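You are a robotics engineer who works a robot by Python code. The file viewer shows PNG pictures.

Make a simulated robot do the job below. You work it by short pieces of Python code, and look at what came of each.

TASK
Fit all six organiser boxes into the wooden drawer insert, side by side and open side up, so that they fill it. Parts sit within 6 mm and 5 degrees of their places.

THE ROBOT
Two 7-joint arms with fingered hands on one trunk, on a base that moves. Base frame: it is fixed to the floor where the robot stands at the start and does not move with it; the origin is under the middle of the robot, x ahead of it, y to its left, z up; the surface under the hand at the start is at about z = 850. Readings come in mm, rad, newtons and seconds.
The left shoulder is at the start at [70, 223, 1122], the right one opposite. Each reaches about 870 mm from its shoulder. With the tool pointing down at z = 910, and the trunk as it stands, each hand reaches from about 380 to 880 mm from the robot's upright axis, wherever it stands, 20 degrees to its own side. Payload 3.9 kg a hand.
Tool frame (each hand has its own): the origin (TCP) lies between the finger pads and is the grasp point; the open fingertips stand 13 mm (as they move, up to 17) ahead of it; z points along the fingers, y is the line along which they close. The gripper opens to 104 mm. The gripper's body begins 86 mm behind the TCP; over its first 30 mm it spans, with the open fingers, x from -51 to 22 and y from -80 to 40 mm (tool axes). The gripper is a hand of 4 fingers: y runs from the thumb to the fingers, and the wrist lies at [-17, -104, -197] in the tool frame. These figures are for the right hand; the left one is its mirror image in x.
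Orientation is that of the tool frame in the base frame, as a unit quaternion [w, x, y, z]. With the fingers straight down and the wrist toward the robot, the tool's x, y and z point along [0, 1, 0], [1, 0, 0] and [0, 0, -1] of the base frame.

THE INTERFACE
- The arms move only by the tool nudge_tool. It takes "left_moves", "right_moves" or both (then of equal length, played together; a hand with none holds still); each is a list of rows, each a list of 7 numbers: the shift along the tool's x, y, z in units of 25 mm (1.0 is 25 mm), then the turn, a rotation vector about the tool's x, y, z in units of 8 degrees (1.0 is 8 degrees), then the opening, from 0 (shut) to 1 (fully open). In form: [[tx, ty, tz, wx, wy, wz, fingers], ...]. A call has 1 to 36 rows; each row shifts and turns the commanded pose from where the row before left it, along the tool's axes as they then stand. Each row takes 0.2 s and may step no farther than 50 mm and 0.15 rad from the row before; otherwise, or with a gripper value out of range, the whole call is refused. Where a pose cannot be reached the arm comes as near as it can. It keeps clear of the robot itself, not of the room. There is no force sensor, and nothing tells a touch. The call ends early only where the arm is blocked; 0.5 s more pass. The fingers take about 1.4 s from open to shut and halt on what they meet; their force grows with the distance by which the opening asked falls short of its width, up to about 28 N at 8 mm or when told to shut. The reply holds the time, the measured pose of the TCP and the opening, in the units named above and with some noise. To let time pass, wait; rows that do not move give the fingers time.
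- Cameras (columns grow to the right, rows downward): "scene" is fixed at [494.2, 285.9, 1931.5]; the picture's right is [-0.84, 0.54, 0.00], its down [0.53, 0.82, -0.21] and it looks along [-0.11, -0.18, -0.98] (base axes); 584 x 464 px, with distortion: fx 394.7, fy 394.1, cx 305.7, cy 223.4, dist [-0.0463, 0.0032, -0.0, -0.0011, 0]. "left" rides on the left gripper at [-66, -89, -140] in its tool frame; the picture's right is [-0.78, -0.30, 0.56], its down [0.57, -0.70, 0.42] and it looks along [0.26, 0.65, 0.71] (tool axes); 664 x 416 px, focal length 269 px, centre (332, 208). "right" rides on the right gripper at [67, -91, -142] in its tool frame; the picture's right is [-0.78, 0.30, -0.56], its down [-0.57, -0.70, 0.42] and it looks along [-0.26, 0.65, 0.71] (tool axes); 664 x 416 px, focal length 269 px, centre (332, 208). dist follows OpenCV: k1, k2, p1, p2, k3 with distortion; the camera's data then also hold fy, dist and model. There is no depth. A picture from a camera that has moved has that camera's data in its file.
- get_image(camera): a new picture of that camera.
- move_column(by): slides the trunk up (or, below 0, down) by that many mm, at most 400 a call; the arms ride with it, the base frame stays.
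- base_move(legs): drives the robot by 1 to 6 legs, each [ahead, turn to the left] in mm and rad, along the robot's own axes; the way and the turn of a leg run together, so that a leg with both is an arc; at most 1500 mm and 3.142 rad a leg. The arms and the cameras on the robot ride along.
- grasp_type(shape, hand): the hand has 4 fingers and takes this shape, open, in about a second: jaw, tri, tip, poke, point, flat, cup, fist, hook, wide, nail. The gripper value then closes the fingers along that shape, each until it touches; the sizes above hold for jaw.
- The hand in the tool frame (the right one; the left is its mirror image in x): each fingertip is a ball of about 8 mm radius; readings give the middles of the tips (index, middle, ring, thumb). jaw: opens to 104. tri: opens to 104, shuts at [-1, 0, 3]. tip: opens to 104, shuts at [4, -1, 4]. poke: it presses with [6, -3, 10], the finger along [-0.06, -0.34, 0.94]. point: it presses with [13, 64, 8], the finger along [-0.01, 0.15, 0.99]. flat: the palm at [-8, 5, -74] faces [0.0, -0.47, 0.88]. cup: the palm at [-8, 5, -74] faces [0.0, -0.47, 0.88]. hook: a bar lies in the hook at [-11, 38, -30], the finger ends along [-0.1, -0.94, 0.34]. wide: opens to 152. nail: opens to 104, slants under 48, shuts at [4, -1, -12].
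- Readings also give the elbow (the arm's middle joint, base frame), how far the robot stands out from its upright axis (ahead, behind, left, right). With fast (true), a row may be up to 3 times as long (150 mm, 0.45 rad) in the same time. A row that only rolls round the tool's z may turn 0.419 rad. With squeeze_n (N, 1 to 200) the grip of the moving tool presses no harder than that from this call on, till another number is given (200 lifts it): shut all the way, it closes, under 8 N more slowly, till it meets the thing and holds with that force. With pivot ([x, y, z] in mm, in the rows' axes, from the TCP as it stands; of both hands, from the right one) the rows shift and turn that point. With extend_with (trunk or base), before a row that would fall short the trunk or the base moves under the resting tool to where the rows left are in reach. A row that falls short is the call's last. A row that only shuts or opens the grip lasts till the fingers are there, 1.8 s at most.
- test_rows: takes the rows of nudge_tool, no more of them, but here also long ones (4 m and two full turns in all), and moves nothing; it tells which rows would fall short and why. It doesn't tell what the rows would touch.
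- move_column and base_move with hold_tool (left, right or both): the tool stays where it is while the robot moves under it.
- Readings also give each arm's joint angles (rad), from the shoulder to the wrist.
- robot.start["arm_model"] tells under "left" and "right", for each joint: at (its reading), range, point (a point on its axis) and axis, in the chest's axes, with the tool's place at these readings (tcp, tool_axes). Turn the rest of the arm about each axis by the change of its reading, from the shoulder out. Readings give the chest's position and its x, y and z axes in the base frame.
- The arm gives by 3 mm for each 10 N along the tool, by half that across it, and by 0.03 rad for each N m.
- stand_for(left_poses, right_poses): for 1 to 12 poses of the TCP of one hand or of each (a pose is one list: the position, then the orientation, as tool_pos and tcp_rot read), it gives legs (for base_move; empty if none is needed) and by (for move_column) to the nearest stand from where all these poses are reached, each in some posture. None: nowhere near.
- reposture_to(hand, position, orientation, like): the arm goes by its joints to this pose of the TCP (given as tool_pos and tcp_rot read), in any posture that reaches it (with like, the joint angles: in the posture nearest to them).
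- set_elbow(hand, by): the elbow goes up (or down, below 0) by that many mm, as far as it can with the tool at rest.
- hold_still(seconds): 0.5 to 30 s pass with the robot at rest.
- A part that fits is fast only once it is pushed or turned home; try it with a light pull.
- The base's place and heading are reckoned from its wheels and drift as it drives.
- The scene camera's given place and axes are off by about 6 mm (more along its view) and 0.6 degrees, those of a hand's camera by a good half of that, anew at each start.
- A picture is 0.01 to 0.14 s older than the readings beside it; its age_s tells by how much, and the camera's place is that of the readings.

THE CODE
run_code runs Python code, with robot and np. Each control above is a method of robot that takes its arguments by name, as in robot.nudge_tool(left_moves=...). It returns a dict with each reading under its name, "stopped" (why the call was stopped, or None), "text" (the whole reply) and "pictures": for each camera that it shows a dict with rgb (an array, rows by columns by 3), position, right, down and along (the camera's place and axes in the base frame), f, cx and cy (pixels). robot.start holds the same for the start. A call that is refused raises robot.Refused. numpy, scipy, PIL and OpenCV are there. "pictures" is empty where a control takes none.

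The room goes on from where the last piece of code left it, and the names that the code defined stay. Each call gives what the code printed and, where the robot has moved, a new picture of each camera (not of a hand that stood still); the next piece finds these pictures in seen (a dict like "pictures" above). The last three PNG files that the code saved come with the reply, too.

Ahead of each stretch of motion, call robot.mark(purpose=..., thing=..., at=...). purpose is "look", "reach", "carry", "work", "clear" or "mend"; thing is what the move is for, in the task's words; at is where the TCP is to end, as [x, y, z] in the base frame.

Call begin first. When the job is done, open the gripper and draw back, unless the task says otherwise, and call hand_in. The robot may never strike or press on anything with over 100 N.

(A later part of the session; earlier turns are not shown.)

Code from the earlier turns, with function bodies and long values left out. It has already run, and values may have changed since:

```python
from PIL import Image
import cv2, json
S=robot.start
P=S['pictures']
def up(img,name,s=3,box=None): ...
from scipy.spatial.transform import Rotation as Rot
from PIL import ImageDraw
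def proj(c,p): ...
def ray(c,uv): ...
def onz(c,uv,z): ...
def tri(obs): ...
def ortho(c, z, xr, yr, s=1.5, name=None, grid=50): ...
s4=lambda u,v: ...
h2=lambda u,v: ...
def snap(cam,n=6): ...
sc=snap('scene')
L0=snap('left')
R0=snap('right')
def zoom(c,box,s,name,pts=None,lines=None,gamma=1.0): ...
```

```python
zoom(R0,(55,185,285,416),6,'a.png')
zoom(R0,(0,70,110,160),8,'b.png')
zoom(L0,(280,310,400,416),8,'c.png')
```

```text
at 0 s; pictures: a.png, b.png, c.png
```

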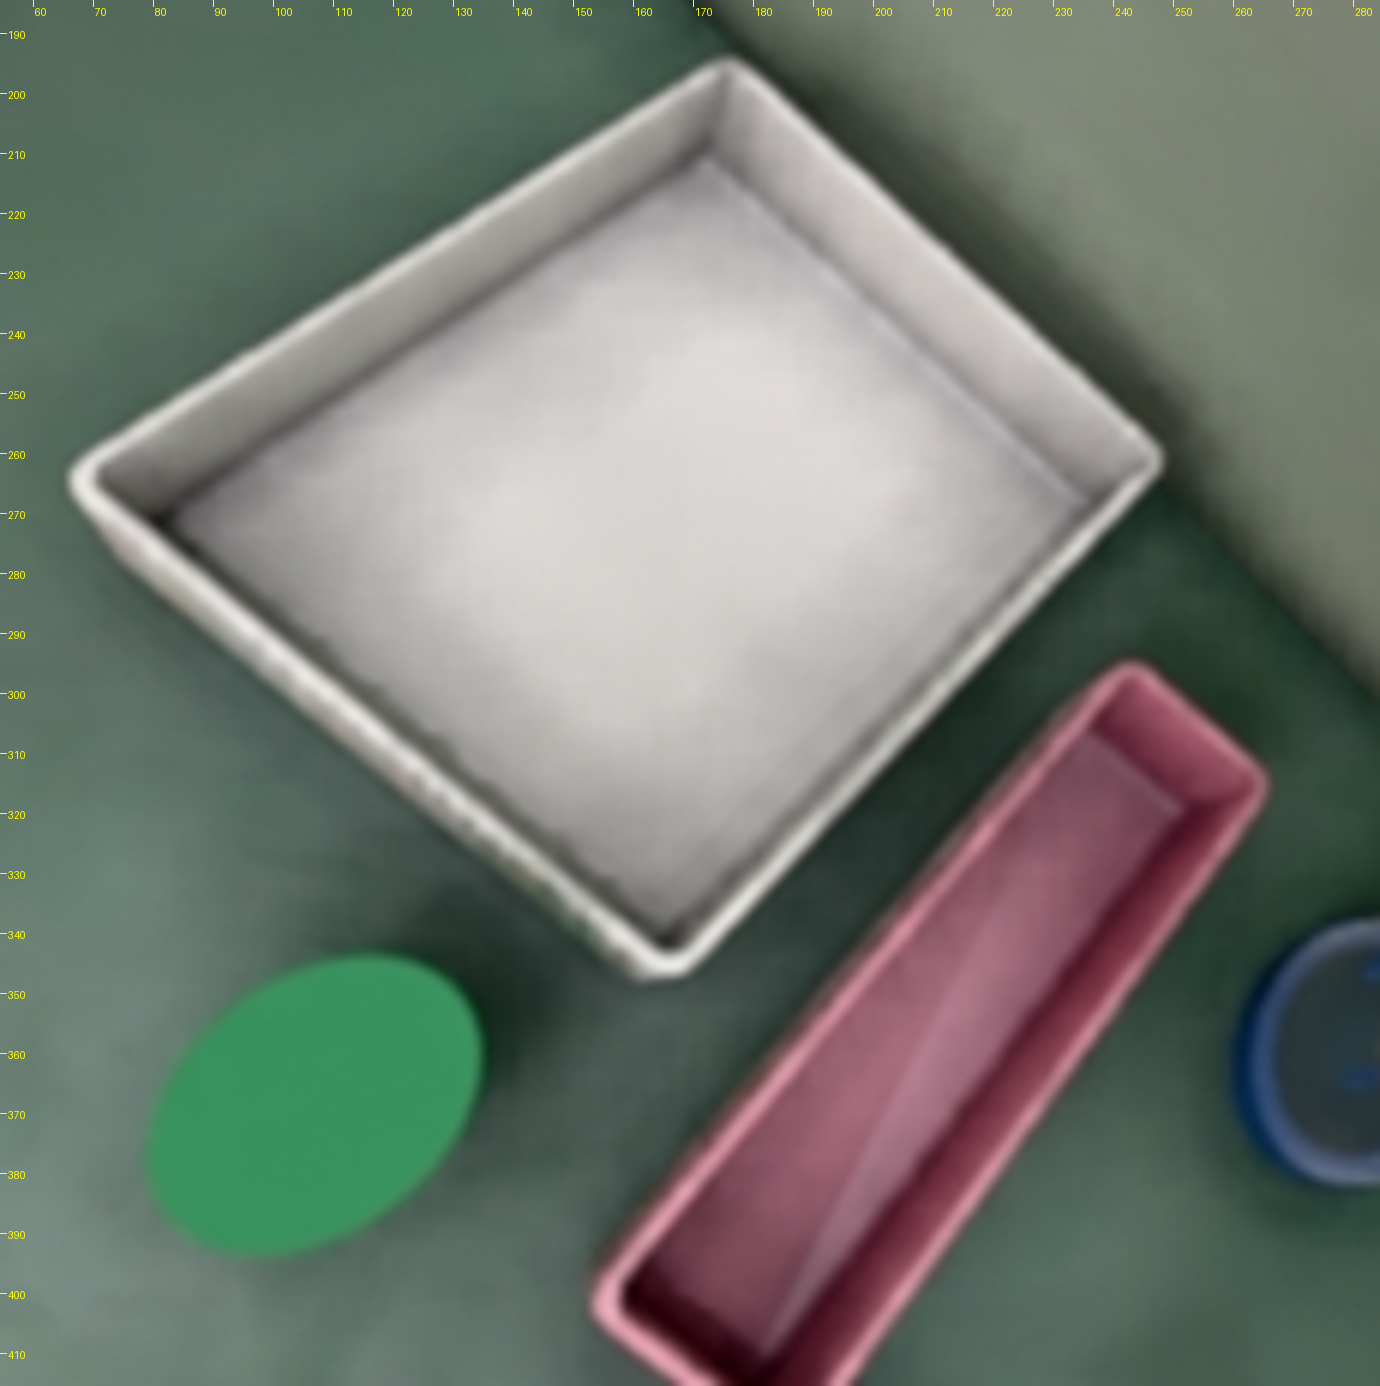

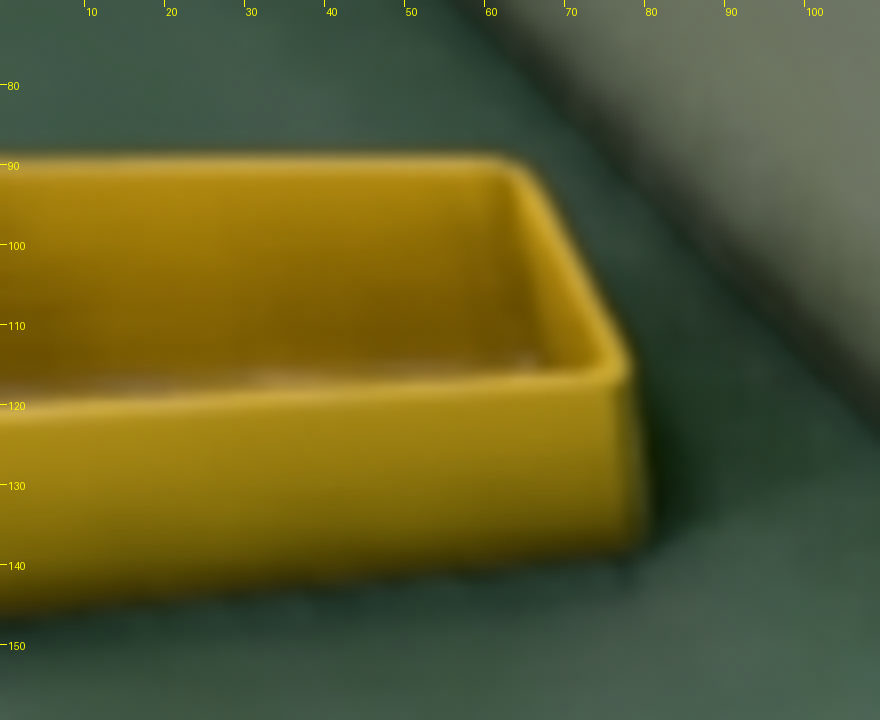

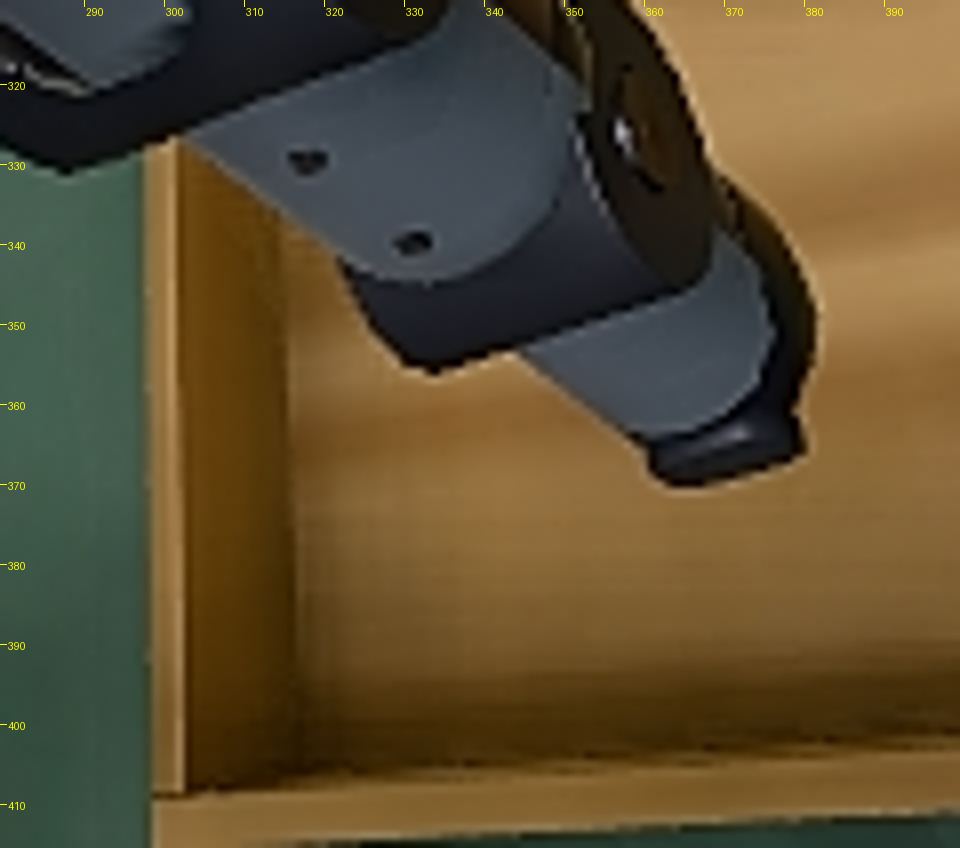

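```python
from scipy.optimize import least_squares
def Z(box,s): return lambda X,Y:(X/s+box[0]-.5,Y/s+box[1]-.5)
CELLS={'white':(3,3),'purple':(2,2),'teal':(1,5),'orange':(4,1),'pink':(3,1),'yellow':(2,1)}
par=dict(z0=850,ix=395,iy=265,ia=np.radians(-14),Li=352,Wi=202,t=7,hi=30,hf=4,ny1=75,ny2=25,nx=50,cell=50,gap=2,hb=45,wt=2.2)
for n,(x,y,a) in dict(white=(602,-132,-10),purple=(727,334,-15),teal=(620,364,-8),orange=(348,-15,4),pink=(533,-250,-10),yellow=(680,129,-30)).items():
    par[n+'x']=x;par[n+'y']=y;par[n+'a']=np.radians(a)
for c in 'SLR':
    for i in range(6): par[f'{c}{i}']=0.
prior={'z0':(850,2),'wt':(2.2,.5)}
for c,(sp,sa) in dict(S=(5,.5),L=(2.5,.3),R=(2.5,.3)).items():
    for i in range(3): prior[f'{c}{i}']=(0,sp*(1.6 if i==2 else 1)); prior[f'{c}{i+3}']=(0,np.radians(sa))
def cam(c,k,p):
    M=np.stack([c['right'],c['down'],c['along']],1)
    U,_,Vt=np.linalg.svd(M);M=U@Vt
    M2=M@Rot.from_rotvec([p[k+'3'],p[k+'4'],p[k+'5']]).as_matrix()
    o=dict(c);o['position']=c['position']+M@np.array([p[k+'0'],p[k+'1'],p[k+'2']]);o['right'],o['down'],o['along']=M2.T
    return o
def R2(a): return np.array([[np.cos(a),-np.sin(a)],[np.sin(a),np.cos(a)]])
def ins(p,u,v,h): return np.r_[np.array([p['ix'],p['iy']])+R2(p['ia'])@[u,v],p['z0']+h]
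def bx(p,n,su,sv,lev='top'):
    a,b=CELLS[n]; a=(a*p['cell']-p['gap'])/2; b=(b*p['cell']-p['gap'])/2
    h=p['hb']
    if lev=='bot':h=0
    if lev=='in':h=2.5;a-=p['wt'];b-=p['wt']
    return np.r_[np.array([p[n+'x'],p[n+'y']])+R2(p[n+'a'])@[su*a,sv*b],p['z0']+h]
def icorner(p,name,kind):
    W,Lh,t=p['Wi']/2,p['Li']/2,p['t']
    d={'FR':(W,-Lh,1,-1),'NR':(-W,-Lh,-1,-1),'FL':(W,Lh,1,1),'NL':(-W,Lh,-1,1),
       'nFR':(W,p['ny2'],1,1),'nNR':(p['nx'],p['ny2'],1,1),'nNL':(p['nx'],p['ny1'],1,-1),'nFL':(W,p['ny1'],1,-1)}[name]
    o=t if kind[0]=='o' else 0
    h={'t':p['hi'],'f':p['hf'],'b':0}[kind[1]]
    return ins(p,d[0]+o*d[2],d[1]+o*d[3],h)
views={'S0':(sc,'S'),'L0':(L0,'L'),'R0':(R0,'R')}
obs=[]
def oi(v,z,name,kind,X,Y,sg=.5): obs.append((v,lambda p:icorner(p,name,kind),z(X,Y),sg,name+kind))
def ob(v,z,n,su,sv,X,Y,lev='top',sg=.8): obs.append((v,lambda p:bx(p,n,su,sv,lev),z(X,Y),sg,f'{n}{su}{sv}{lev}'))
z=Z((280,100),6)
for a in [('nFR','ot',523,906),('nFR','it',548,927),('nFR','if',607,962),('nNR','it',577,1103),('nNR','if',637,1130),('nNL','it',420,1146),('nNL','if',472,1174),('nFL','ot',407,944),('nFL','ob',476,981)]: oi('L0',z,*a)
for a in [('teal',1,-1,447,557),('teal',-1,-1,487,670),('teal',-1,-1,556,728,'bot'),('yellow',1,1,595,155),('yellow',1,-1,727,111),('yellow',-1,1,576,388),('yellow',-1,-1,719,362),('purple',1,-1,246,377)]: ob('L0',z,*a)
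z=Z((470,0),6)
for a in [('white',1,1,88,381),('white',1,-1,692,14),('white',-1,1,370,686),('white',-1,1,385,803,'bot'),('white',1,-1,668,197,'in'),('orange',1,1,450,1107),('orange',1,-1,670,958),('orange',1,-1,643,1103,'in')]: ob('L0',z,*a)
z=Z((470,190),6)
for a in [('FR','ot',226,71),('FR','it',206,123),('FR','if',215,181),('NR','ot',879,1260),('NR','it',781,1201),('NR','if',745,1185)]: oi('L0',z,*a)
z=Z((280,310),8)
for a in [('NL','it',186,794),('NL','if',302,778)]: oi('L0',z,*a)
z=Z((260,190),7)
for a in [('FR','ot',90,257),('NR','ot',628,90),('nFR','ot',260,809),('nNR','it',407,747),('nNL','it',446,872),('nFL','ot',289,906),('FL','ot',388,1222),('NL','ot',962,1026)]: oi('S0',z,*a)
z=Z((145,120),7)
for a in [('white',1,-1,75,430),('white',-1,-1,437,295),('white',-1,1,557,640),('white',1,1,183,785),('orange',1,-1,785,543),('orange',1,1,865,655),('orange',-1,-1,1197,250),('orange',-1,1,1273,343),('pink',1,-1,128,226),('pink',1,1,170,338),('pink',-1,-1,482,95),('pink',-1,1,525,205)]: ob('S0',z,*a)
z=Z((180,270),8)
for a in [('yellow',1,-1,108,123),('yellow',-1,-1,423,117),('yellow',-1,1,424,280),('yellow',1,1,107,290),('teal',1,-1,578,390),('teal',-1,-1,722,328),('teal',-1,1,1043,1085),('teal',1,1,900,1157),('purple',1,-1,268,733),('purple',-1,-1,583,637),('purple',-1,1,658,962),('purple',1,1,348,1055)]: ob('S0',z,*a)
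z=Z((55,185),6)
for a in [('white',-1,1,61,478),('white',1,1,727,50),('white',1,-1,1169,459),('white',-1,-1,668,988),('pink',1,1,1130,655),('pink',1,-1,1273,778),('pink',-1,1,585,1305)]: ob('R0',z,*a)
z=Z((0,70),8)
for a in [('yellow',1,1,520,153),('yellow',1,-1,640,380),('yellow',1,-1,652,550,'bot')]: ob('R0',z,*a)
def fit(par):
    keys=list(par)
    def res(x):
        p=dict(zip(keys,x)); cs={v:cam(c,k,p) for v,(c,k) in views.items()}
        r=[(proj(cs[v],f(p))[0]-uv)/sg for v,f,uv,sg,nm in obs]
        return np.r_[np.concatenate(r),[(p[k]-m)/s for k,(m,s) in prior.items()]]
    r=least_squares(res,[par[k] for k in keys],x_scale='jac',loss='soft_l1')
    sd=np.sqrt(np.diag(np.linalg.pinv(r.jac.T@r.jac)))
    return dict(zip(keys,r.x)),dict(zip(keys,sd)),r
par,sd,r=fit(par)
for k in par: 
    ang=(k.endswith('a') or k[1:] in('3','4','5'))
    print(k,round(np.degrees(par[k]) if ang else par[k],2),'+-',round(np.degrees(sd[k]) if ang else sd[k],2),end=' | ')
print(np.sqrt(np.mean(r.fun**2)))
for i,o in enumerate(obs):
    e=r.fun[2*i:2*i+2]*o[3]
    if np.linalg.norm(e)>1.2: print(o[0],o[4],e.round(1))
```

```text
z0 848.64 +- 2.56 | ix 399.06 +- 3.81 | iy 257.88 +- 2.83 | ia -15.06 +- 0.23 | Li 354.78 +- 2.79 | Wi 203.12 +- 1.56 | t 8.08 +- 0.26 | hi 38.05 +- 1.83 | hf 1.72 +- 1.93 | ny1 76.6 +- 0.98 | ny2 25.01 +- 0.66 | nx 51.51 +- 0.64 | cell 50.33 +- 0.48 | gap 1.76 +- 0.93 | hb 49.8 +- 1.46 | wt 2.88 +- 0.95 | whitex 602.97 +- 3.79 | whitey -142.83 +- 2.73 | whitea -11.82 +- 0.31 | purplex 728.76 +- 4.34 | purpley 326.88 +- 3.47 | purplea -16.55 +- 0.88 | tealx 621.77 +- 4.01 | tealy 355.61 +- 3.4 | teala -8.19 +- 0.48 | orangex 348.13 +- 3.78 | orangey -22.74 +- 2.58 | orangea 4.24 +- 0.58 | pinkx 534.84 +- 3.82 | pinky -256.94 +- 3.06 | pinka -10.91 +- 0.5 |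 yellowx 681.31 +- 4.0 | yellowy 122.45 +- 2.72 | yellowa -30.85 +- 0.77 | S0 -1.47 +- 4.49 | S1 0.91 +- 4.36 | S2 5.33 +- 6.46 | S3 0.21 +- 0.25 | S4 -0.22 +- 0.27 | S5 0.29 +- 0.24 | L0 0.93 +- 2.35 | L1 -1.29 +- 2.5 | L2 -10.18 +- 4.12 | L3 0.03 +- 0.2 | L4 0.07 +- 0.2 | L5 -0.07 +- 0.19 | R0 -0.75 +- 2.46 | R1 -1.99 +- 2.86 | R2 -6.07 +- 3.98 | R3 0.1 +- 0.27 | R4 -0.09 +- 0.28 | R5 0.14 +- 0.24 | 0.8083204750379248
L0 nNLit [-1.4  0.4]
L0 teal-1-1bot [0.7 1.3]
L0 white-11bot [-1.2  2. ]
L0 orange1-1in [ 0.4 -1.9]
S0 white11top [ 0.3 -1.2]
S0 orange11top [-0.6 -2.3]
S0 yellow1-1top [0.9 0.9]
R0 yellow1-1bot [1.4 0.1]
at 0 s; pictures: none, as the robot has not moved
```

```python
from scipy.spatial.transform import Slerp
def Rq(q): return Rot.from_quat([q[1],q[2],q[3],q[0]])
def qR(R): q=R.as_quat(); return [q[3],q[0],q[1],q[2]]
Rdown=Rot.from_matrix(np.array([[0,1,0],[1,0,0],[0,0,-1]]).T)
def Rpsi(psi,tx=0,ty=0): return Rot.from_euler('z',psi,degrees=True)*Rdown*Rot.from_rotvec(np.radians([tx,ty,0]))
cmd={h:[np.array(S[h+'_tool_pos'],float),Rq(S[h+'_tcp_rot']),1.0] for h in('left','right')}
def rows_from(start,poses):
    p,R=start[0],start[1];rows=[]
    for p2,R2_,g in poses:
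        t=R.inv().apply(np.array(p2)-p)/25; w=(R.inv()*R2_).as_rotvec()/np.radians(8)
        rows.append([float(x) for x in (*t,*w,g)]);p,R=np.array(p2,float),R2_
    return rows
def tst(h,poses):
    r=robot.test_rows(**{h+'_moves':rows_from(cmd[h],poses)}); return r
r=tst('right',[((400,-60,1020),Rpsi(80),1),((348,-23,960),Rpsi(94),1),((348,-23,893),Rpsi(94),1)])
print(r)
r=tst('left',[((250,400,1200),Rpsi(-30),1)])
print(r['text'])
for nm,uv,zz in [('handle',(510,375),1050),('handle',(558,360),1050),('switch',(418,455),1200),('wallc',(222,440),850),('wallL',(415,372),850),('wallF',(140,115),850),('doorfloor',(515,303),0),('doorfloor',(410,347),0)]:
    print(nm,onz(cam(sc,'S',par),uv,zz).round())
up(sc['rgb'],'a.png',2)
```

```text
{'stopped': None, 'text': 'right hand would fall short: row 1, 2, 3 (row 1: joint 7 at its end (1 is at the shoulder); short by 152.0 mm and 0.733 rad; another posture of the arm reaches the last pose; with extend_with the robot looks for a place from which the rows are in reach)\nright fingertips at the last pose, as now bent (base frame): [[331.0, 35.0, 891.0], [354.0, 38.0, 890.0], [378.0, 38.0, 894.0], [352.0, -83.0, 893.0]]', 'right hand would fall short': 'row 1, 2, 3 (row 1: joint 7 at its end (1 is at the shoulder); short by 152.0 mm and 0.733 rad; another posture of the arm reaches the last pose; with extend_with the robot looks for a place from which the rows are in reach)', 'right fingertips at the last pose, as now bent (base frame)': [[331.0, 35.0, 891.0], [354.0, 38.0, 890.0], [378.0, 38.0, 894.0], [352.0, -83.0, 893.0]], 'pictures': {}}
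left hand would fall short: row 1 (row 1: joint 6, 7 at its end (1 is at the shoulder); short by 78.0 mm and 0.175 rad; another posture of the arm reaches the last pose; with extend_with the robot looks for a place from which the rows are in reach)
left fingertips at the last pose, as now bent (base frame): [[295.0, 360.0, 1198.0], [307.0, 379.0, 1197.0], [319.0, 400.0, 1201.0], [198.0, 430.0, 1200.0]]
handle [ 208.  637. 1050.]
handle [ 101.  671. 1050.]
switch [ 470.  592. 1200.]
wallc [854. 443. 850.]
wallL [348. 572. 850.]
wallF [ 611. -467.  850.]
doorfloor [-363.  809.    0.]
doorfloor [186. 694.   0.]
at 0 s; pictures: scene, a.png
```

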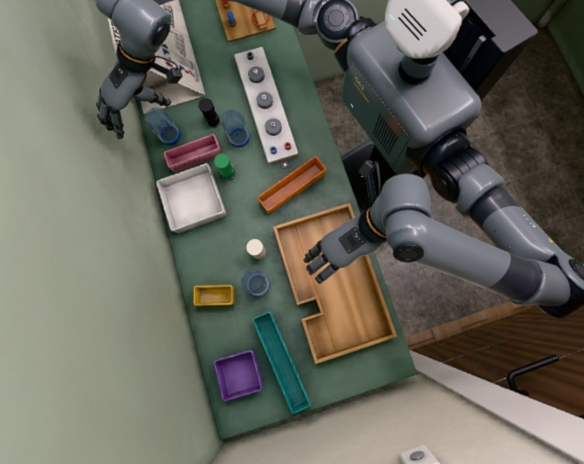

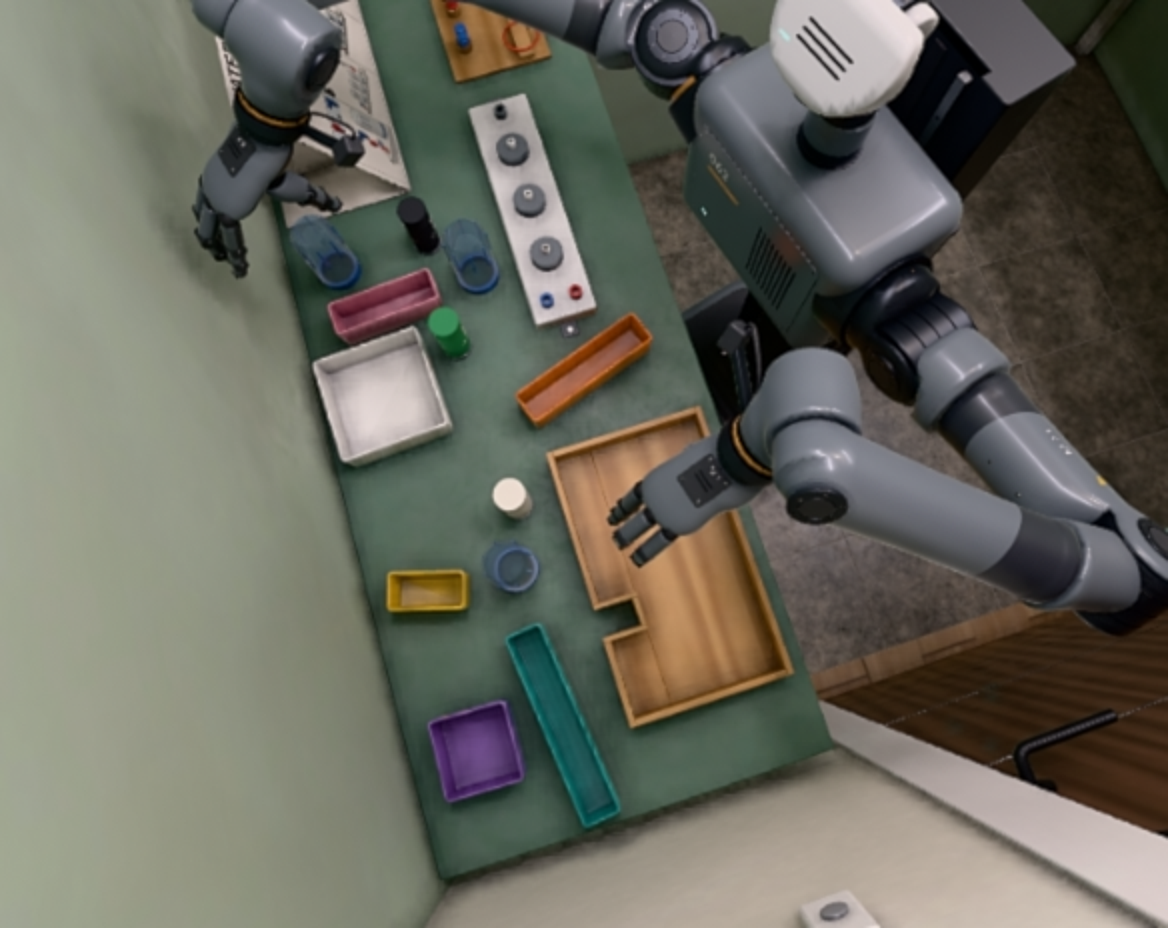

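```python
AM=S['arm_model']; CH=np.array(S['chest position'],float)
def rotm(a,t):
    K=np.array([[0,-a[2],a[1]],[a[2],0,-a[0]],[-a[1],a[0],0]]); return np.eye(3)+np.sin(t)*K+(1-np.cos(t))*K@K
_m={h:dict(at=np.array(AM[h]['at']),pt=np.array(AM[h]['point']),ax=np.array(AM[h]['axis'])/np.linalg.norm(AM[h]['axis'],axis=1)[:,None],tcp=np.array(AM[h]['tcp']),T=np.array(AM[h]['tool_axes']).T,rng=np.array(AM[h]['range'])) for h in AM}
def fk(h,q,ch=None):
    m=_m[h];R=np.eye(3);t=np.zeros(3);pts=[];axs=[]
    ch=CH if ch is None else ch
    for i in range(7):
        pts.append(R@m['pt'][i]+t+ch);axs.append(R@m['ax'][i])
        Ri=rotm(m['ax'][i],q[i]-m['at'][i]); t=t+R@(m['pt'][i]-Ri@m['pt'][i]); R=R@Ri
    return R@m['tcp']+t+ch,R@m['T'],np.array(pts),np.array(axs)
def ik(h,p,R,q0,ch=None,ez=None,n=80):
    q=np.array(q0,float);m=_m[h];Rm=R.as_matrix()
    for it in range(n):
        P_,T,pts,axs=fk(h,q,ch)
        e=np.r_[(np.array(p)-P_)/300,Rot.from_matrix(Rm@T.T).as_rotvec()]
        J=np.r_[np.cross(axs,P_-pts).T/300,axs.T]
        if ez is not None:
            Je=np.cross(axs,pts[3]-pts)[:,2]/300;Je[3:]=0
            J=np.r_[J,[Je]];e=np.r_[e,(ez-pts[3][2])/300]
        if np.linalg.norm(e)<1e-4:return q,0.
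        dq=J.T@np.linalg.solve(J@J.T+1e-3*np.eye(len(e)),e)
        dq*=min(1,.4/np.abs(dq).max())
        q=np.clip(q+dq,m['rng'][:,0],m['rng'][:,1])
    return q,np.linalg.norm(e)
def margin(h,q): r=_m[h]['rng'];return np.minimum(q-r[:,0],r[:,1]-q).min()
rng=np.random.default_rng(0)
def sols(h,p,psi,ezs=(1000,1100,1200,1280),ch=None,N=10):
    out=[]
    for ez in ezs:
        got=[]
        for k in range(N):
            r=_m[h]['rng'];q0=rng.uniform(r[:,0],r[:,1])*.8; q0[:4]=_m[h]['at'][:4]*.7
            q,e=ik(h,p,Rpsi(psi),q0,ch,ez,50)
            if e==0 and not any(np.abs(q-g).max()<.1 for g in got):
                got.append(q);print('  ez',ez,q.round(2),'m',round(margin(h,q),2),'elbow',fk(h,q,ch)[2][3].round())
for nm,h,p,psi in [('Opick','right',(348,-23,893),94),('Oplace','right',(360,113,897),75),('Wpick','right',(600,-66,885),78),('Kplace','right',(414,409,897),75)]:
    print(nm);sols(h,p,psi)
```

```text
Opick
  ez 1000 [ 0.62  0.96 -0.67  2.15 -1.61  1.26  2.56] m 0.36 elbow [ 242. -430. 1000.]
  ez 1100 [ 0.99  1.2  -1.09  2.17 -1.38  0.93  2.53] m 0.34 elbow [ 263. -450. 1100.]
  ez 1200 [ 1.55  1.29 -1.72  2.2  -1.1   0.62  2.37] m 0.31 elbow [ 274. -435. 1200.]
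  ez 1280 [ 2.03  1.2  -2.3   2.26 -0.6   0.36  1.96] m 0.26 elbow [ 275. -396. 1280.]
Oplace
  ez 1000 [ 0.94  0.62 -1.11  2.34  0.91 -1.25  0.45] m 0.18 elbow [ 323. -330. 1000.]
  ez 1100 [ 1.28  0.79 -1.37  2.36  0.99 -0.96  0.64] m 0.16 elbow [ 350. -344. 1100.]
  ez 1200 [ 1.66  0.84 -1.69  2.36  0.98 -0.66  0.85] m 0.15 elbow [ 353. -328. 1200.]
  ez 1280 [ 2.01  0.78 -2.    2.34  0.83 -0.38  1.16] m 0.17 elbow [ 338. -290. 1280.]
Wpick
  ez 1000 [ 0.85  0.69 -0.61  1.66  1.4  -1.35 -0.52] m 0.66 elbow [ 307. -359. 1000.]
  ez 1000 [ 0.86  0.65 -0.55  1.27 -1.69  1.36  2.25] m 0.65 elbow [ 313. -349. 1000.]
  ez 1100 [ 1.2   0.93 -1.22  1.3  -1.13  1.    2.19] m 0.81 elbow [ 326. -384. 1100.]
  ez 1100 [ 1.17  0.96 -1.09  1.68  1.76 -1.   -0.52] m 0.83 elbow [ 320. -393. 1100.]
  ez 1200 [ 1.66  0.97 -1.97  1.39 -0.46  0.71  1.89] m 0.6 elbow [ 334. -365. 1200.]
  ez 1200 [ 1.62  1.   -1.66  1.65  2.2  -0.72 -0.69] m 0.66 elbow [ 330. -371. 1200.]
Kplace
  ez 1100 [ 1.59 -0.29 -1.27  1.01  1.22 -0.91  0.34] m 0.12 elbow [ 316.  -38. 1100.]
  ez 1200 [ 2.15 -0.31 -2.18  0.76 -0.08  0.51  2.67] m 0.09 elbow [ 284.   -4. 1200.]
  ez 1200 [ 2.07 -0.25 -1.72  1.01  1.96 -0.54  0.33] m 0.15 elbow [ 293.  -14. 1200.]
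at 0 s; pictures: none, as the robot has not moved
```

```python
def I2B(u,v): return ins(par,u,v,0)[:2]
def sols2(h,p,psi,ezs=(1000,1100,1200),ch=None):
    qa=_m[h]['at'].copy(); 
    for fam,w in (('A',[-1.6,1.3,-2.5]),('B',[1.5,-1.3,0.3])):
        for ez in ezs:
            q0=np.r_[1.0,.8,-.8,1.6,w]
            q,e=ik(h,p,Rpsi(psi),q0,ch,ez,100)
            print('  ',fam,ez,q.round(2),'err',round(e,3),'m',round(margin(h,q),2),'elbow',fk(h,q,ch)[2][3].round())
for nm,h,p,psi in [('Ppick','left',(682,341,885),-16.5),('Pplace','left',(371,343,890),-15),('Tpick','left',(598,359,892),-8),('Tplace','left',(302,284,897),-15),('Ypick','left',(681,122,892),59),('Ypick','left',(681,122,892),-121),('Yplace','left',(504,359,897),-15),('YpickR','right',(681,122,892),59),('YplaceR','right',(504,359,897),-15),('YplaceR','right',(504,359,897),75),('Kpick','right',(535,-257,892),79)]:
    print(nm,psi);sols2(h,p,psi)
```

```text
Ppick -16.5
   A 1000 [ 0.66  0.85 -0.13  1.17 -2.1   1.22 -3.  ] err 0.469 m 0.0 elbow [ 258.  417. 1000.]
   A 1100 [ 0.94  1.23 -0.92  1.17 -1.51  0.87 -3.  ] err 0.373 m 0.0 elbow [ 254.  457. 1100.]
   A 1200 [ 1.59  1.3  -2.02  1.22 -0.79  0.52 -3.  ] err 0.589 m 0.0 elbow [ 271.  438. 1200.]
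   B 1000 [ 0.62  0.91 -0.35  1.53  1.   -1.2   0.09] err 0.0 m 0.81 elbow [ 246.  426. 1000.]
   B 1100 [ 0.91  1.26 -0.93  1.58  1.32 -0.87  0.25] err 0.0 m 0.94 elbow [ 243.  464. 1100.]
   B 1200 [ 1.55  1.35 -1.82  1.59  1.63 -0.53  0.3 ] err 0.0 m 0.75 elbow [ 260.  446. 1200.]
Pplace -15
   A 1000 [-0.61  0.96  0.64  2.27 -1.84  1.2  -3.  ] err 0.279 m 0.0 elbow [ -47.  462. 1000.]
   A 1100 [-0.92  1.26  0.75  2.25 -1.68  0.89 -3.  ] err 0.202 m 0.0 elbow [ -51.  490. 1100.]
   A 1200 [-1.15  1.39  1.14  2.27 -1.33  0.61 -3.  ] err 0.664 m 0.0 elbow [ -44.  493. 1159.]
   B 1000 [-0.68  0.94  0.5   2.51  1.04 -1.2   0.21] err 0.2 m 0.0 elbow [ -63.  454. 1000.]
   B 1100 [-0.99  1.23  0.68  2.51  1.11 -0.9   0.35] err 0.191 m 0.0 elbow [ -66.  483. 1100.]
   B 1200 [-1.15  1.31  1.16  2.51  1.25 -0.62  0.41] err 0.725 m 0.0 elbow [ -64.  486. 1149.]
Tpick -8
   A 1000 [ 0.34  1.05 -0.03  1.58 -2.06  1.23 -3.  ] err 0.153 m 0.0 elbow [ 175.  467. 1000.]
   A 1100 [ 0.53  1.43 -0.52  1.58 -1.72  0.91 -3.  ] err 0.031 m 0.0 elbow [ 172.  497. 1100.]
   A 1200 [ 1.4   1.63 -1.68  1.61 -1.38  0.58 -3.  ] err 0.041 m 0.0 elbow [ 187.  485. 1200.]
   B 1000 [ 0.3   1.09 -0.19  1.91  0.95 -1.22  0.37] err 0.0 m 0.6 elbow [ 166.  471. 1000.]
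   B 1100 [ 0.48  1.46 -0.57  1.95  1.14 -0.91  0.55] err 0.0 m 0.57 elbow [ 162.  500. 1100.]
   B 1200 [ 1.37  1.66 -1.67  1.98  1.23 -0.6   0.72] err 0.0 m 0.53 elbow [ 177.  489. 1200.]
Tplace -15
   A 1000 [-0.83  0.79  0.75  2.51 -1.89  1.23 -3.  ] err 0.285 m 0.0 elbow [-110.  423. 1000.]
   A 1100 [-1.11  1.07  0.89  2.51 -1.78  0.93 -3.  ] err 0.154 m 0.0 elbow [-112.  458. 1100.]
   A 1200 [-1.15  1.1   1.2   2.51 -1.39  0.64 -3.  ] err 0.762 m 0.0 elbow [-111.  460. 1120.]
   B 1000 [-1.15  0.25  0.27  2.51  0.67 -1.43 -0.1 ] err 1.25 m 0.0 elbow [-201.  255.  994.]
   B 1100 [-1.15  0.82  0.71  2.51  0.97 -0.95  0.25] err 0.809 m 0.0 elbow [-159.  408. 1068.]
   B 1200 [-1.15  0.85  1.15  2.51  1.4  -0.62  0.18] err 1.103 m 0.0 elbow [-156.  417. 1084.]
Ypick 59
   A 1000 [ 1.    0.3  -0.36  1.25 -2.86  1.96 -1.84] err 0.39 m 0.0 elbow [ 346.  250. 1000.]
   A 1100 [ 1.32  0.57 -1.03  1.09 -2.43  1.76 -1.47] err 0.0 m 0.25 elbow [ 371.  286. 1100.]
   A 1200 [ 1.74  0.6  -1.8   1.03 -1.75  1.44 -1.31] err 0.0 m 0.57 elbow [ 373.  259. 1200.]
   B 1000 [ 1.02  0.33 -0.77  1.27  0.29 -1.93  1.72] err 0.0 m 0.07 elbow [ 346.  248. 1000.]
   B 1100 [ 1.34  0.61 -1.32  1.39  0.9  -1.76  2.05] err 0.0 m 0.25 elbow [ 369.  294. 1100.]
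   B 1200 [ 1.73  0.64 -1.85  1.44  1.34 -1.46  2.2 ] err 0.0 m 0.55 elbow [ 371.  272. 1200.]
Ypick -121
   A 1000 [ 1.47  0.57  2.57  0.18 -2.86  2.01 -3.  ] err 2.731 m 0.0 elbow [ 361.  322. 1117.]
   A 1100 [ 1.52  0.33 -2.38  0.43  1.27  2.01 -3.  ] err 2.502 m 0.0 elbow [ 379.  217. 1104.]
   A 1200 [ 1.77  0.13 -2.57  0.53  1.85  2.01 -3.  ] err 2.609 m 0.0 elbow [ 372.  144. 1156.]
   B 1000 [ 1.05  0.21 -0.12  0.83  1.09 -1.96 -1.54] err 0.274 m 0.05 elbow [ 352.  226. 1009.]
   B 1100 [ 1.36  0.29 -0.4   0.45  1.33 -1.84 -1.74] err 0.048 m 0.16 elbow [ 379.  215. 1101.]
   B 1200 [ 1.8   0.42 -2.07  0.44  2.86 -1.52 -1.97] err 0.231 m 0.0 elbow [ 377.  208. 1197.]
Yplace -15
   A 1000 [-0.04  1.11  0.25  1.87 -1.9   1.23 -3.  ] err 0.251 m 0.0 elbow [  90.  486. 1000.]
   A 1100 [-0.13  1.5   0.09  1.85 -1.63  0.91 -3.  ] err 0.175 m 0.0 elbow [  84.  512. 1100.]
   A 1200 [-0.05  1.87 -0.23  1.86 -1.29  0.58 -3.  ] err 0.229 m 0.0 elbow [  98.  502. 1200.]
   B 1000 [-0.1   1.13  0.13  2.22  1.06 -1.22  0.26] err 0.0 m 0.3 elbow [  79.  487. 1000.]
   B 1100 [-0.22  1.5   0.09  2.22  1.21 -0.91  0.4 ] err 0.0 m 0.3 elbow [  73.  513. 1100.]
   B 1200 [-0.56  1.86  0.29  2.2   1.33 -0.59  0.52] err 0.0 m 0.31 elbow [  86.  502. 1200.]
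YpickR 59
   A 1000 [ 1.13 -0.26  0.47  0.8  -2.86  1.39 -3.  ] err 0.979 m 0.0 elbow [ 328. -109. 1011.]
   A 1100 [ 1.44  0.24 -1.16  0.54 -1.4   0.94 -3.  ] err 0.739 m 0.0 elbow [ 377. -182. 1100.]
   A 1200 [ 1.89  0.13 -2.57  0.49  1.41  2.01 -3.  ] err 2.449 m 0.0 elbow [ 366. -135. 1192.]
   B 1000 [ 1.08 -0.16 -0.22  0.97  0.51 -1.34 -0.38] err 0.015 m 0.24 elbow [ 328. -119. 1002.]
   B 1100 [ 1.41  0.33 -1.2   1.07  1.45 -0.91 -0.05] err 0.0 m 0.74 elbow [ 379. -211. 1100.]
   B 1200 [ 1.82  0.32 -1.88  1.02  2.28 -0.58 -0.23] err 0.0 m 0.58 elbow [ 373. -174. 1200.]
YplaceR -15
   A 1000 [ 1.03 -0.4  -0.04  1.19 -2.86  1.71 -2.29] err 0.919 m 0.0 elbow [292. -67. 993.]
   A 1100 [ 1.59 -0.4   0.02  0.54 -2.86  1.56 -1.95] err 0.755 m 0.0 elbow [ 312.  -29. 1120.]
   A 1200 [ 2.5  -0.4  -2.57  0.47  0.36  1.16 -1.97] err 0.975 m 0.0 elbow [ 228.   23. 1246.]
   B 1000 [ 1.02 -0.4  -0.35  0.73 -0.73 -1.69  1.3 ] err 1.067 m 0.0 elbow [285. -61. 989.]
   B 1100 [ 2.13 -0.4  -2.57  0.16  2.86 -1.59 -3.  ] err 2.348 m 0.0 elbow [ 279.    3. 1180.]
   B 1200 [ 2.41 -0.4  -2.17  0.64  2.26 -1.07  1.8 ] err 0.301 m 0.0 elbow [ 234.   25. 1231.]
YplaceR 75
   A 1000 [ 1.09 -0.4   0.32  0.81 -2.86  1.3  -3.  ] err 0.961 m 0.0 elbow [ 303.  -72. 1003.]
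   A 1100 [ 1.54 -0.36 -0.7   0.31 -1.94  0.98 -3.  ] err 0.671 m 0.0 elbow [ 309.  -29. 1100.]
   A 1200 [ 2.13 -0.31 -2.57  0.42  1.44  1.83 -3.  ] err 2.125 m 0.0 elbow [ 294.  -13. 1193.]
   B 1000 [ 0.78 -0.4   0.02  1.46 -0.66 -1.77 -0.67] err 1.902 m 0.0 elbow [261. -84. 942.]
   B 1100 [ 1.55 -0.2  -1.2   0.89  1.34 -0.92  0.06] err 0.0 m 0.2 elbow [ 332.  -60. 1100.]
   B 1200 [ 2.1  -0.27 -1.96  0.75  2.65 -0.58 -0.25] err 0.0 m 0.13 elbow [ 292.  -12. 1200.]
Kpick 79
   A 1000 [ 0.6   0.92 -0.25  1.32 -1.55  1.56 -3.  ] err 1.332 m 0.0 elbow [ 241. -431. 1000.]
   A 1100 [ 0.9   1.27 -0.95  1.34 -1.02  1.22 -3.  ] err 1.441 m 0.0 elbow [ 240. -466. 1100.]
   A 1200 [ 1.58  1.32 -2.01  1.35 -0.39  0.98 -3.  ] err 1.777 m 0.0 elbow [ 264. -443. 1199.]
   B 1000 [ 0.45  1.02 -0.2   1.86  1.64 -1.5  -0.79] err 0.0 m 0.51 elbow [ 203. -455. 1000.]
   B 1100 [ 0.7   1.37 -0.63  1.86  1.96 -1.18 -0.86] err 0.0 m 0.66 elbow [ 201. -486. 1100.]
   B 1200 [ 1.43  1.52 -1.53  1.84  2.32 -0.92 -1.06] err 0.0 m 0.54 elbow [ 217. -473. 1200.]
at 0 s; pictures: none, as the robot has not moved
```

```python
def scan(h,p,psi,dz,fam):
    ch=CH+[0,0,dz];res=[]
    w={'A':[-1.6,1.0,-2.5],'B':[1.4,-1.0,0.3]}[fam]
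    for ez in (-220,-160,-100,-40,20,80):
        q,e=ik(h,p,Rpsi(psi),np.r_[.6,1.,-.6,1.8,w],ch,ch[2]+ez,60)
        if e==0: res.append((round(margin(h,q),2),ez,q.round(2),fk(h,q,ch)[2][3].round()))
    if not res: return 'none'
    b=max(res,key=lambda r:r[0]); return f'ez ok {[r[1] for r in res]} best m {b[0]} q {b[2]} elbow {b[3]}'
for nm,h,p,psi in [('Ppick','left',(682,341,885),-16.5),('Pplace','left',(371,343,890),-15),('Phover','left',(371,343,970),-15),('Tplace','left',(302,284,897),-15),('Thover','left',(302,284,970),-15),('Ypick','left',(681,122,892),59),('Ypick','left',(681,122,892),-121),('Kplace','right',(414,409,897),75),('Oplace','right',(360,113,897),75),('Ohover','right',(360,113,980),75),('Wpick','right',(600,-66,885),78)]:
    for dz in (0,100,200,300):
        print(nm,psi,dz,'B',scan(h,p,psi,dz,'B'))
```

```text
Ppick -16.5 0 B ez ok [-160, -100, -40, 20, 80] best m 0.94 q [ 0.83  1.21 -0.81  1.57  1.27 -0.93  0.23] elbow [ 242.  462. 1082.]
Ppick -16.5 100 B ez ok [-160, -100, -40, 20, 80] best m 1.07 q [ 0.67  1.04 -0.75  1.45  1.11 -0.82  0.18] elbow [ 241.  442. 1122.]
Ppick -16.5 200 B ez ok [-220, -160, -100, -40] best m 1.2 q [ 0.79  0.98 -1.16  1.23  1.21 -0.5   0.2 ] elbow [ 265.  423. 1222.]
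Ppick -16.5 300 B ez ok [-160] best m 0.71 q [ 0.74  0.65 -1.01  0.74  1.37 -0.44 -0.23] elbow [ 286.  351. 1262.]
Pplace -15 0 B none
Pplace -15 100 B ez ok [-220, -160, -100, -40, 20] best m 0.08 q [-1.05  1.5   0.28  2.43  0.59 -0.49  0.74] elbow [ -18.  502. 1242.]
Pplace -15 200 B ez ok [-220, -160, -100, -40, 20] best m 0.43 q [-0.08  1.73 -0.98  2.08 -0.54 -0.25  1.93] elbow [  80.  513. 1342.]
Pplace -15 300 B ez ok [-220, -160, -100, -40] best m 0.71 q [-0.23  1.29 -0.84  1.8  -0.35 -0.24  1.45] elbow [  46.  495. 1322.]
Phover -15 0 B none
Phover -15 100 B none
Phover -15 200 B ez ok [-220, -160, -100, -40, 20] best m 0.13 q [-0.98  1.54  0.15  2.38  0.44 -0.44  0.87] elbow [  -4.  505. 1342.]
Phover -15 300 B ez ok [-220, -160, -100, -40, 20] best m 0.52 q [ 0.42  1.71 -1.52  2.   -0.82 -0.26  2.27] elbow [ 111.  511. 1442.]
Tplace -15 0 B none
Tplace -15 100 B none
Tplace -15 200 B ez ok [-220, -160, -100, -40, 20] best m 0.21 q [-0.42  1.72 -0.79  2.3  -0.59 -0.47  1.86] elbow [  55.  513. 1342.]
Tplace -15 300 B ez ok [-220, -160, -100, -40] best m 0.55 q [ 0.53  1.47 -1.88  1.96 -0.91 -0.59  2.31] elbow [ 143.  503. 1382.]
Thover -15 0 B none
Thover -15 100 B none
Thover -15 200 B none
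Thover -15 300 B ez ok [-220, -160, -100, -40, 20] best m 0.3 q [ 0.53  1.71 -1.82  2.21 -0.82 -0.54  2.17] elbow [ 112.  511. 1442.]
Ypick 59 0 B ez ok [-160, -100, -40, 20, 80] best m 0.56 q [ 1.74  0.64 -1.86  1.44  1.35 -1.45  2.2 ] elbow [ 370.  271. 1202.]
Ypick 59 100 B ez ok [-160, -100, -40, 20, 80] best m 0.66 q [ 1.57  0.53 -1.91  1.31  1.24 -1.35  2.27] elbow [ 379.  256. 1242.]
Ypick 59 200 B ez ok [-160, -100, -40] best m 0.62 q [ 1.17  0.36 -1.59  1.    0.83 -1.39  2.15] elbow [ 357.  242. 1222.]
Ypick 59 300 B none
Ypick -121 0 B none
Ypick -121 100 B none
Ypick -121 200 B none
Ypick -121 300 B none
Kplace 75 0 B ez ok [-40, 20, 80] best m 0.16 q [ 1.77 -0.24 -1.45  1.03  1.47 -0.76  0.4 ] elbow [ 318.  -35. 1142.]
Kplace 75 100 B ez ok [-40] best m 0.02 q [ 1.58 -0.38 -1.57  0.84  1.38 -0.65  0.34] elbow [ 297.  -21. 1182.]
Kplace 75 200 B none
Kplace 75 300 B none
Oplace 75 0 B ez ok [-220, -160, -100, -40, 20, 80] best m 0.22 q [ 0.6   0.32 -0.9   2.3   0.72 -1.57  0.2 ] elbow [ 261. -273.  902.]
Oplace 75 100 B ez ok [-220, -160, -100, -40, 20, 80] best m 0.35 q [ 1.76  0.63 -2.11  2.16  0.35 -0.39  1.43] elbow [ 370. -272. 1302.]
Oplace 75 200 B ez ok [-220, -160, -100, -40, 20, 80] best m 0.53 q [ 1.36  0.56 -2.03  1.95  0.27 -0.46  1.21] elbow [ 368. -285. 1282.]
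Oplace 75 300 B ez ok [-220, -160, -100, -40] best m 0.81 q [ 0.6   0.46 -1.5   1.7   0.45 -0.66  0.29] elbow [ 246. -309. 1202.]
Ohover 75 0 B ez ok [-220, -160, -100, -40, 20, 80] best m 0.18 q [ 0.86  0.36 -0.79  2.33  0.97 -1.64  0.37] elbow [ 319. -270.  962.]
Ohover 75 100 B ez ok [-220, -160, -100, -40, 20, 80] best m 0.23 q [ 0.59  0.35 -0.94  2.29  0.7  -1.51  0.2 ] elbow [ 258. -283. 1002.]
Ohover 75 200 B ez ok [-220, -160, -100, -40, 20, 80] best m 0.39 q [ 1.78  0.58 -2.18  2.1   0.19 -0.35  1.61] elbow [ 373. -257. 1402.]
Ohover 75 300 B ez ok [-220, -160, -100, -40, 20] best m 0.58 q [ 1.12  0.58 -1.85  1.94  0.4  -0.57  0.87] elbow [ 342. -310. 1322.]
Wpick 78 0 B ez ok [-160, -100, -40, 20, 80] best m 0.84 q [ 1.1   0.92 -1.    1.68  1.69 -1.06 -0.51] elbow [ 318. -391. 1082.]
Wpick 78 100 B ez ok [-220, -160, -100, -40, 20, 80] best m 0.94 q [ 0.92  0.79 -0.98  1.57  1.54 -0.99 -0.61] elbow [ 309. -374. 1122.]
Wpick 78 200 B ez ok [-220, -160, -100, -40] best m 1.12 q [ 1.    0.72 -1.29  1.35  1.72 -0.73 -0.78] elbow [ 324. -349. 1222.]
Wpick 78 300 B ez ok [-220, -160, -100] best m 0.85 q [ 0.87  0.44 -1.17  0.93  1.72 -0.75 -1.09] elbow [ 314. -288. 1262.]
at 0 s; pictures: none, as the robot has not moved
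```

```python
def wallF(p): # distance to the far wall
    a=np.array([854,443.]);b=np.array([611,-467.]);d=(a-b)/np.linalg.norm(a-b);n=np.array([-d[1],d[0]]);return (np.array(p)[...,:2]-a)@n
def wallL(p):
    a=np.array([854,443.]);d=np.array([-np.sin(np.radians(15)),-np.cos(np.radians(15))]);return (np.array(p)[...,:2]-a)@d
def swing(h,q0,q1):
    p0=fk(h,q0)[0];p1=fk(h,q1)[0]
    for s in np.linspace(0,1,9):
        p,T,pts,_=fk(h,q0+(q1-q0)*s)
        d=p1-p0;t=np.clip((p-p0)@d/(d@d),0,1)
        print(round(s,2),p.round(),'dev',np.linalg.norm(p-p0-t*d).round(),'wF',wallF(p).round(),'wL',wallL(p).round(),'elb',pts[3].round())
qL=np.array(S['left_joint angles']);qR_=np.array(S['right_joint angles'])
q1,e=ik('left',(500,190,1080),Rpsi(25),[1,1,-1,2,1.4,-1.3,1.3],None,1150);print(q1.round(2),e);swing('left',qL,q1)
q2,e=ik('right',(420,-100,1080),Rpsi(60),[1,1,-1,2,1.4,-1.3,0.3],None,1120);print(q2.round(2),e);swing('right',qR_,q2)
for nm,p in [('purple',(729,327)),('yellow',(681,122)),('white',(603,-143)),('pink',(535,-257)),('teal',(622,356))]: print(nm,wallF(p).round(),wallL(p).round())
```

```text
[ 1.12  1.29 -0.66  2.37  1.19 -1.9   1.6 ] 0.0
0.0 [ 383.  214. 1129.] dev 0.0 wF 396.0 wL 343.0 elb [  93.  497. 1216.]
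0.12 [ 374.   94. 1194.] dev 137.0 wF 374.0 wL 462.0 elb [ 101.  502. 1197.]
0.25 [ 370.   46. 1317.] dev 253.0 wF 366.0 wL 509.0 elb [ 114.  505. 1179.]
0.38 [ 404.   81. 1424.] dev 324.0 wF 342.0 wL 466.0 elb [ 131.  506. 1164.]
0.5 [ 475.  152. 1451.] dev 341.0 wF 291.0 wL 379.0 elb [ 153.  503. 1152.]
0.62 [ 548.  201. 1390.] dev 305.0 wF 233.0 wL 313.0 elb [ 177.  496. 1144.]
0.75 [ 582.  207. 1279.] dev 216.0 wF 202.0 wL 298.0 elb [ 203.  487. 1141.]
0.88 [ 562.  193. 1164.] dev 105.0 wF 218.0 wL 317.0 elb [ 230.  474. 1143.]
1.0 [ 500.  190. 1080.] dev 0.0 wF 277.0 wL 336.0 elb [ 255.  457. 1150.]
[ 0.86  1.3  -0.27  2.44  1.77 -1.36  0.28] 0.0
0.0 [ 576. -241. 1162.] dev 0.0 wF 92.0 wL 733.0 elb [ 259. -452. 1174.]
0.12 [ 531. -100. 1224.] dev 128.0 wF 172.0 wL 608.0 elb [ 256. -455. 1167.]
0.25 [ 463.  -29. 1338.] dev 259.0 wF 256.0 wL 557.0 elb [ 253. -458. 1159.]
0.38 [ 437.  -40. 1453.] dev 363.0 wF 279.0 wL 574.0 elb [ 249. -461. 1152.]
0.5 [ 479.  -92. 1508.] dev 388.0 wF 225.0 wL 613.0 elb [ 246. -464. 1146.]
0.62 [ 553. -128. 1467.] dev 326.0 wF 144.0 wL 630.0 elb [ 242. -467. 1139.]
0.75 [ 589. -125. 1344.] dev 216.0 wF 109.0 wL 617.0 elb [ 237. -469. 1132.]
0.88 [ 542. -103. 1195.] dev 109.0 wF 160.0 wL 608.0 elb [ 233. -472. 1126.]
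1.0 [ 420. -100. 1080.] dev 0.0 wF 279.0 wL 637.0 elb [ 228. -475. 1120.]
purple 91.0 144.0
yellow 84.0 355.0
white 91.0 631.0
pink 128.0 759.0
teal 202.0 144.0
at 0 s; pictures: none, as the robot has not moved
```

```python
last=dict(S)
def show(r,hs=('left','right')):
    global last
    last=r
    print('stopped',r['stopped'],'t',r['clock'],'chest',r['chest position'])
    for k in r:
        if 'short' in k: print(k,r[k])
    for h in hs:
        p=np.array(r[h+'_tool_pos']);R=Rq(r[h+'_tcp_rot'])
        print(h,p,'err',(p-cmd[h][0]).round(1),np.degrees((R*cmd[h][1].inv()).as_rotvec()).round(2),'grip',r[h+'_grip_width'],'q',r[h+'_joint angles'],'elbow',r[h+'_elbow'])
robot.mark(purpose='reach',thing='yellow organiser box',at=[681,122,892])
try:
    r=robot.reposture_to(hand='left',position=[500,190,1090],orientation=qR(Rpsi(25)),like=[float(x) for x in q1])
    cmd['left'][:2]=[np.array([500,190,1090.]),Rpsi(25)]
    show(r);print(r['text'])
except robot.Refused as e: print('refused',e)
```

```text
stopped None t 5.0 chest [1.1, 0.8, 1124.1]
left [ 500.1  190.3 1089. ] err [ 0.1  0.3 -1. ] [-0.18 -0.29  0.16] grip 103.7 q [1.19, 1.333, -0.709, 2.368, 1.239, -1.866, 1.611] elbow [248.3, 460.2, 1166.8]
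right [ 576.4 -240.8 1161. ] err [ 0.2  0.  -0.2] [0. 0. 0.] grip 103.7 q [1.23, 1.293, -0.497, 1.609, -1.822, 1.646, -2.63] elbow [257.8, -451.3, 1175.1]
clock: 5.0
left_tool_pos: [500.1, 190.3, 1089.0]
left_tcp_rot: [0.003, 0.536, 0.844, 0.0]
left_grip_width: 103.7
left_shape: jaw
left_fingertips: [[-11.5, 59.3, 2.6], [11.0, 59.2, 4.4], [35.0, 60.2, 0.7], [0.5, -60.6, 0.9]]
left_joint angles: [1.19, 1.333, -0.709, 2.368, 1.239, -1.866, 1.611]
left_elbow: [248.3, 460.2, 1166.8]
right_tool_pos: [576.4, -240.8, 1161.0]
right_tcp_rot: [0.0, 0.707, 0.707, 0.0]
right_grip_width: 103.7
right_shape: jaw
right_fingertips: [[11.7, 59.3, 3.5], [-10.9, 60.4, 4.6], [-35.3, 58.8, 0.2], [-0.2, -59.9, 0.7]]
right_joint angles: [1.23, 1.293, -0.497, 1.609, -1.822, 1.646, -2.63]
right_elbow: [257.8, -451.3, 1175.1]
trunk travel left (down, up): [-575.0, 365.0]
robot x, y, heading: [-1.7, -2.5, 0.003]
stands out: [653.0, 235.0, 526.0, 527.0]
chest position: [1.1, 0.8, 1124.1]
chest axes: [[1.0, 0.0, -0.0001], [0.0, 1.0, 0.0], [0.0001, 0.0, 1.0]]
at 5 s; pictures: scene, left
```

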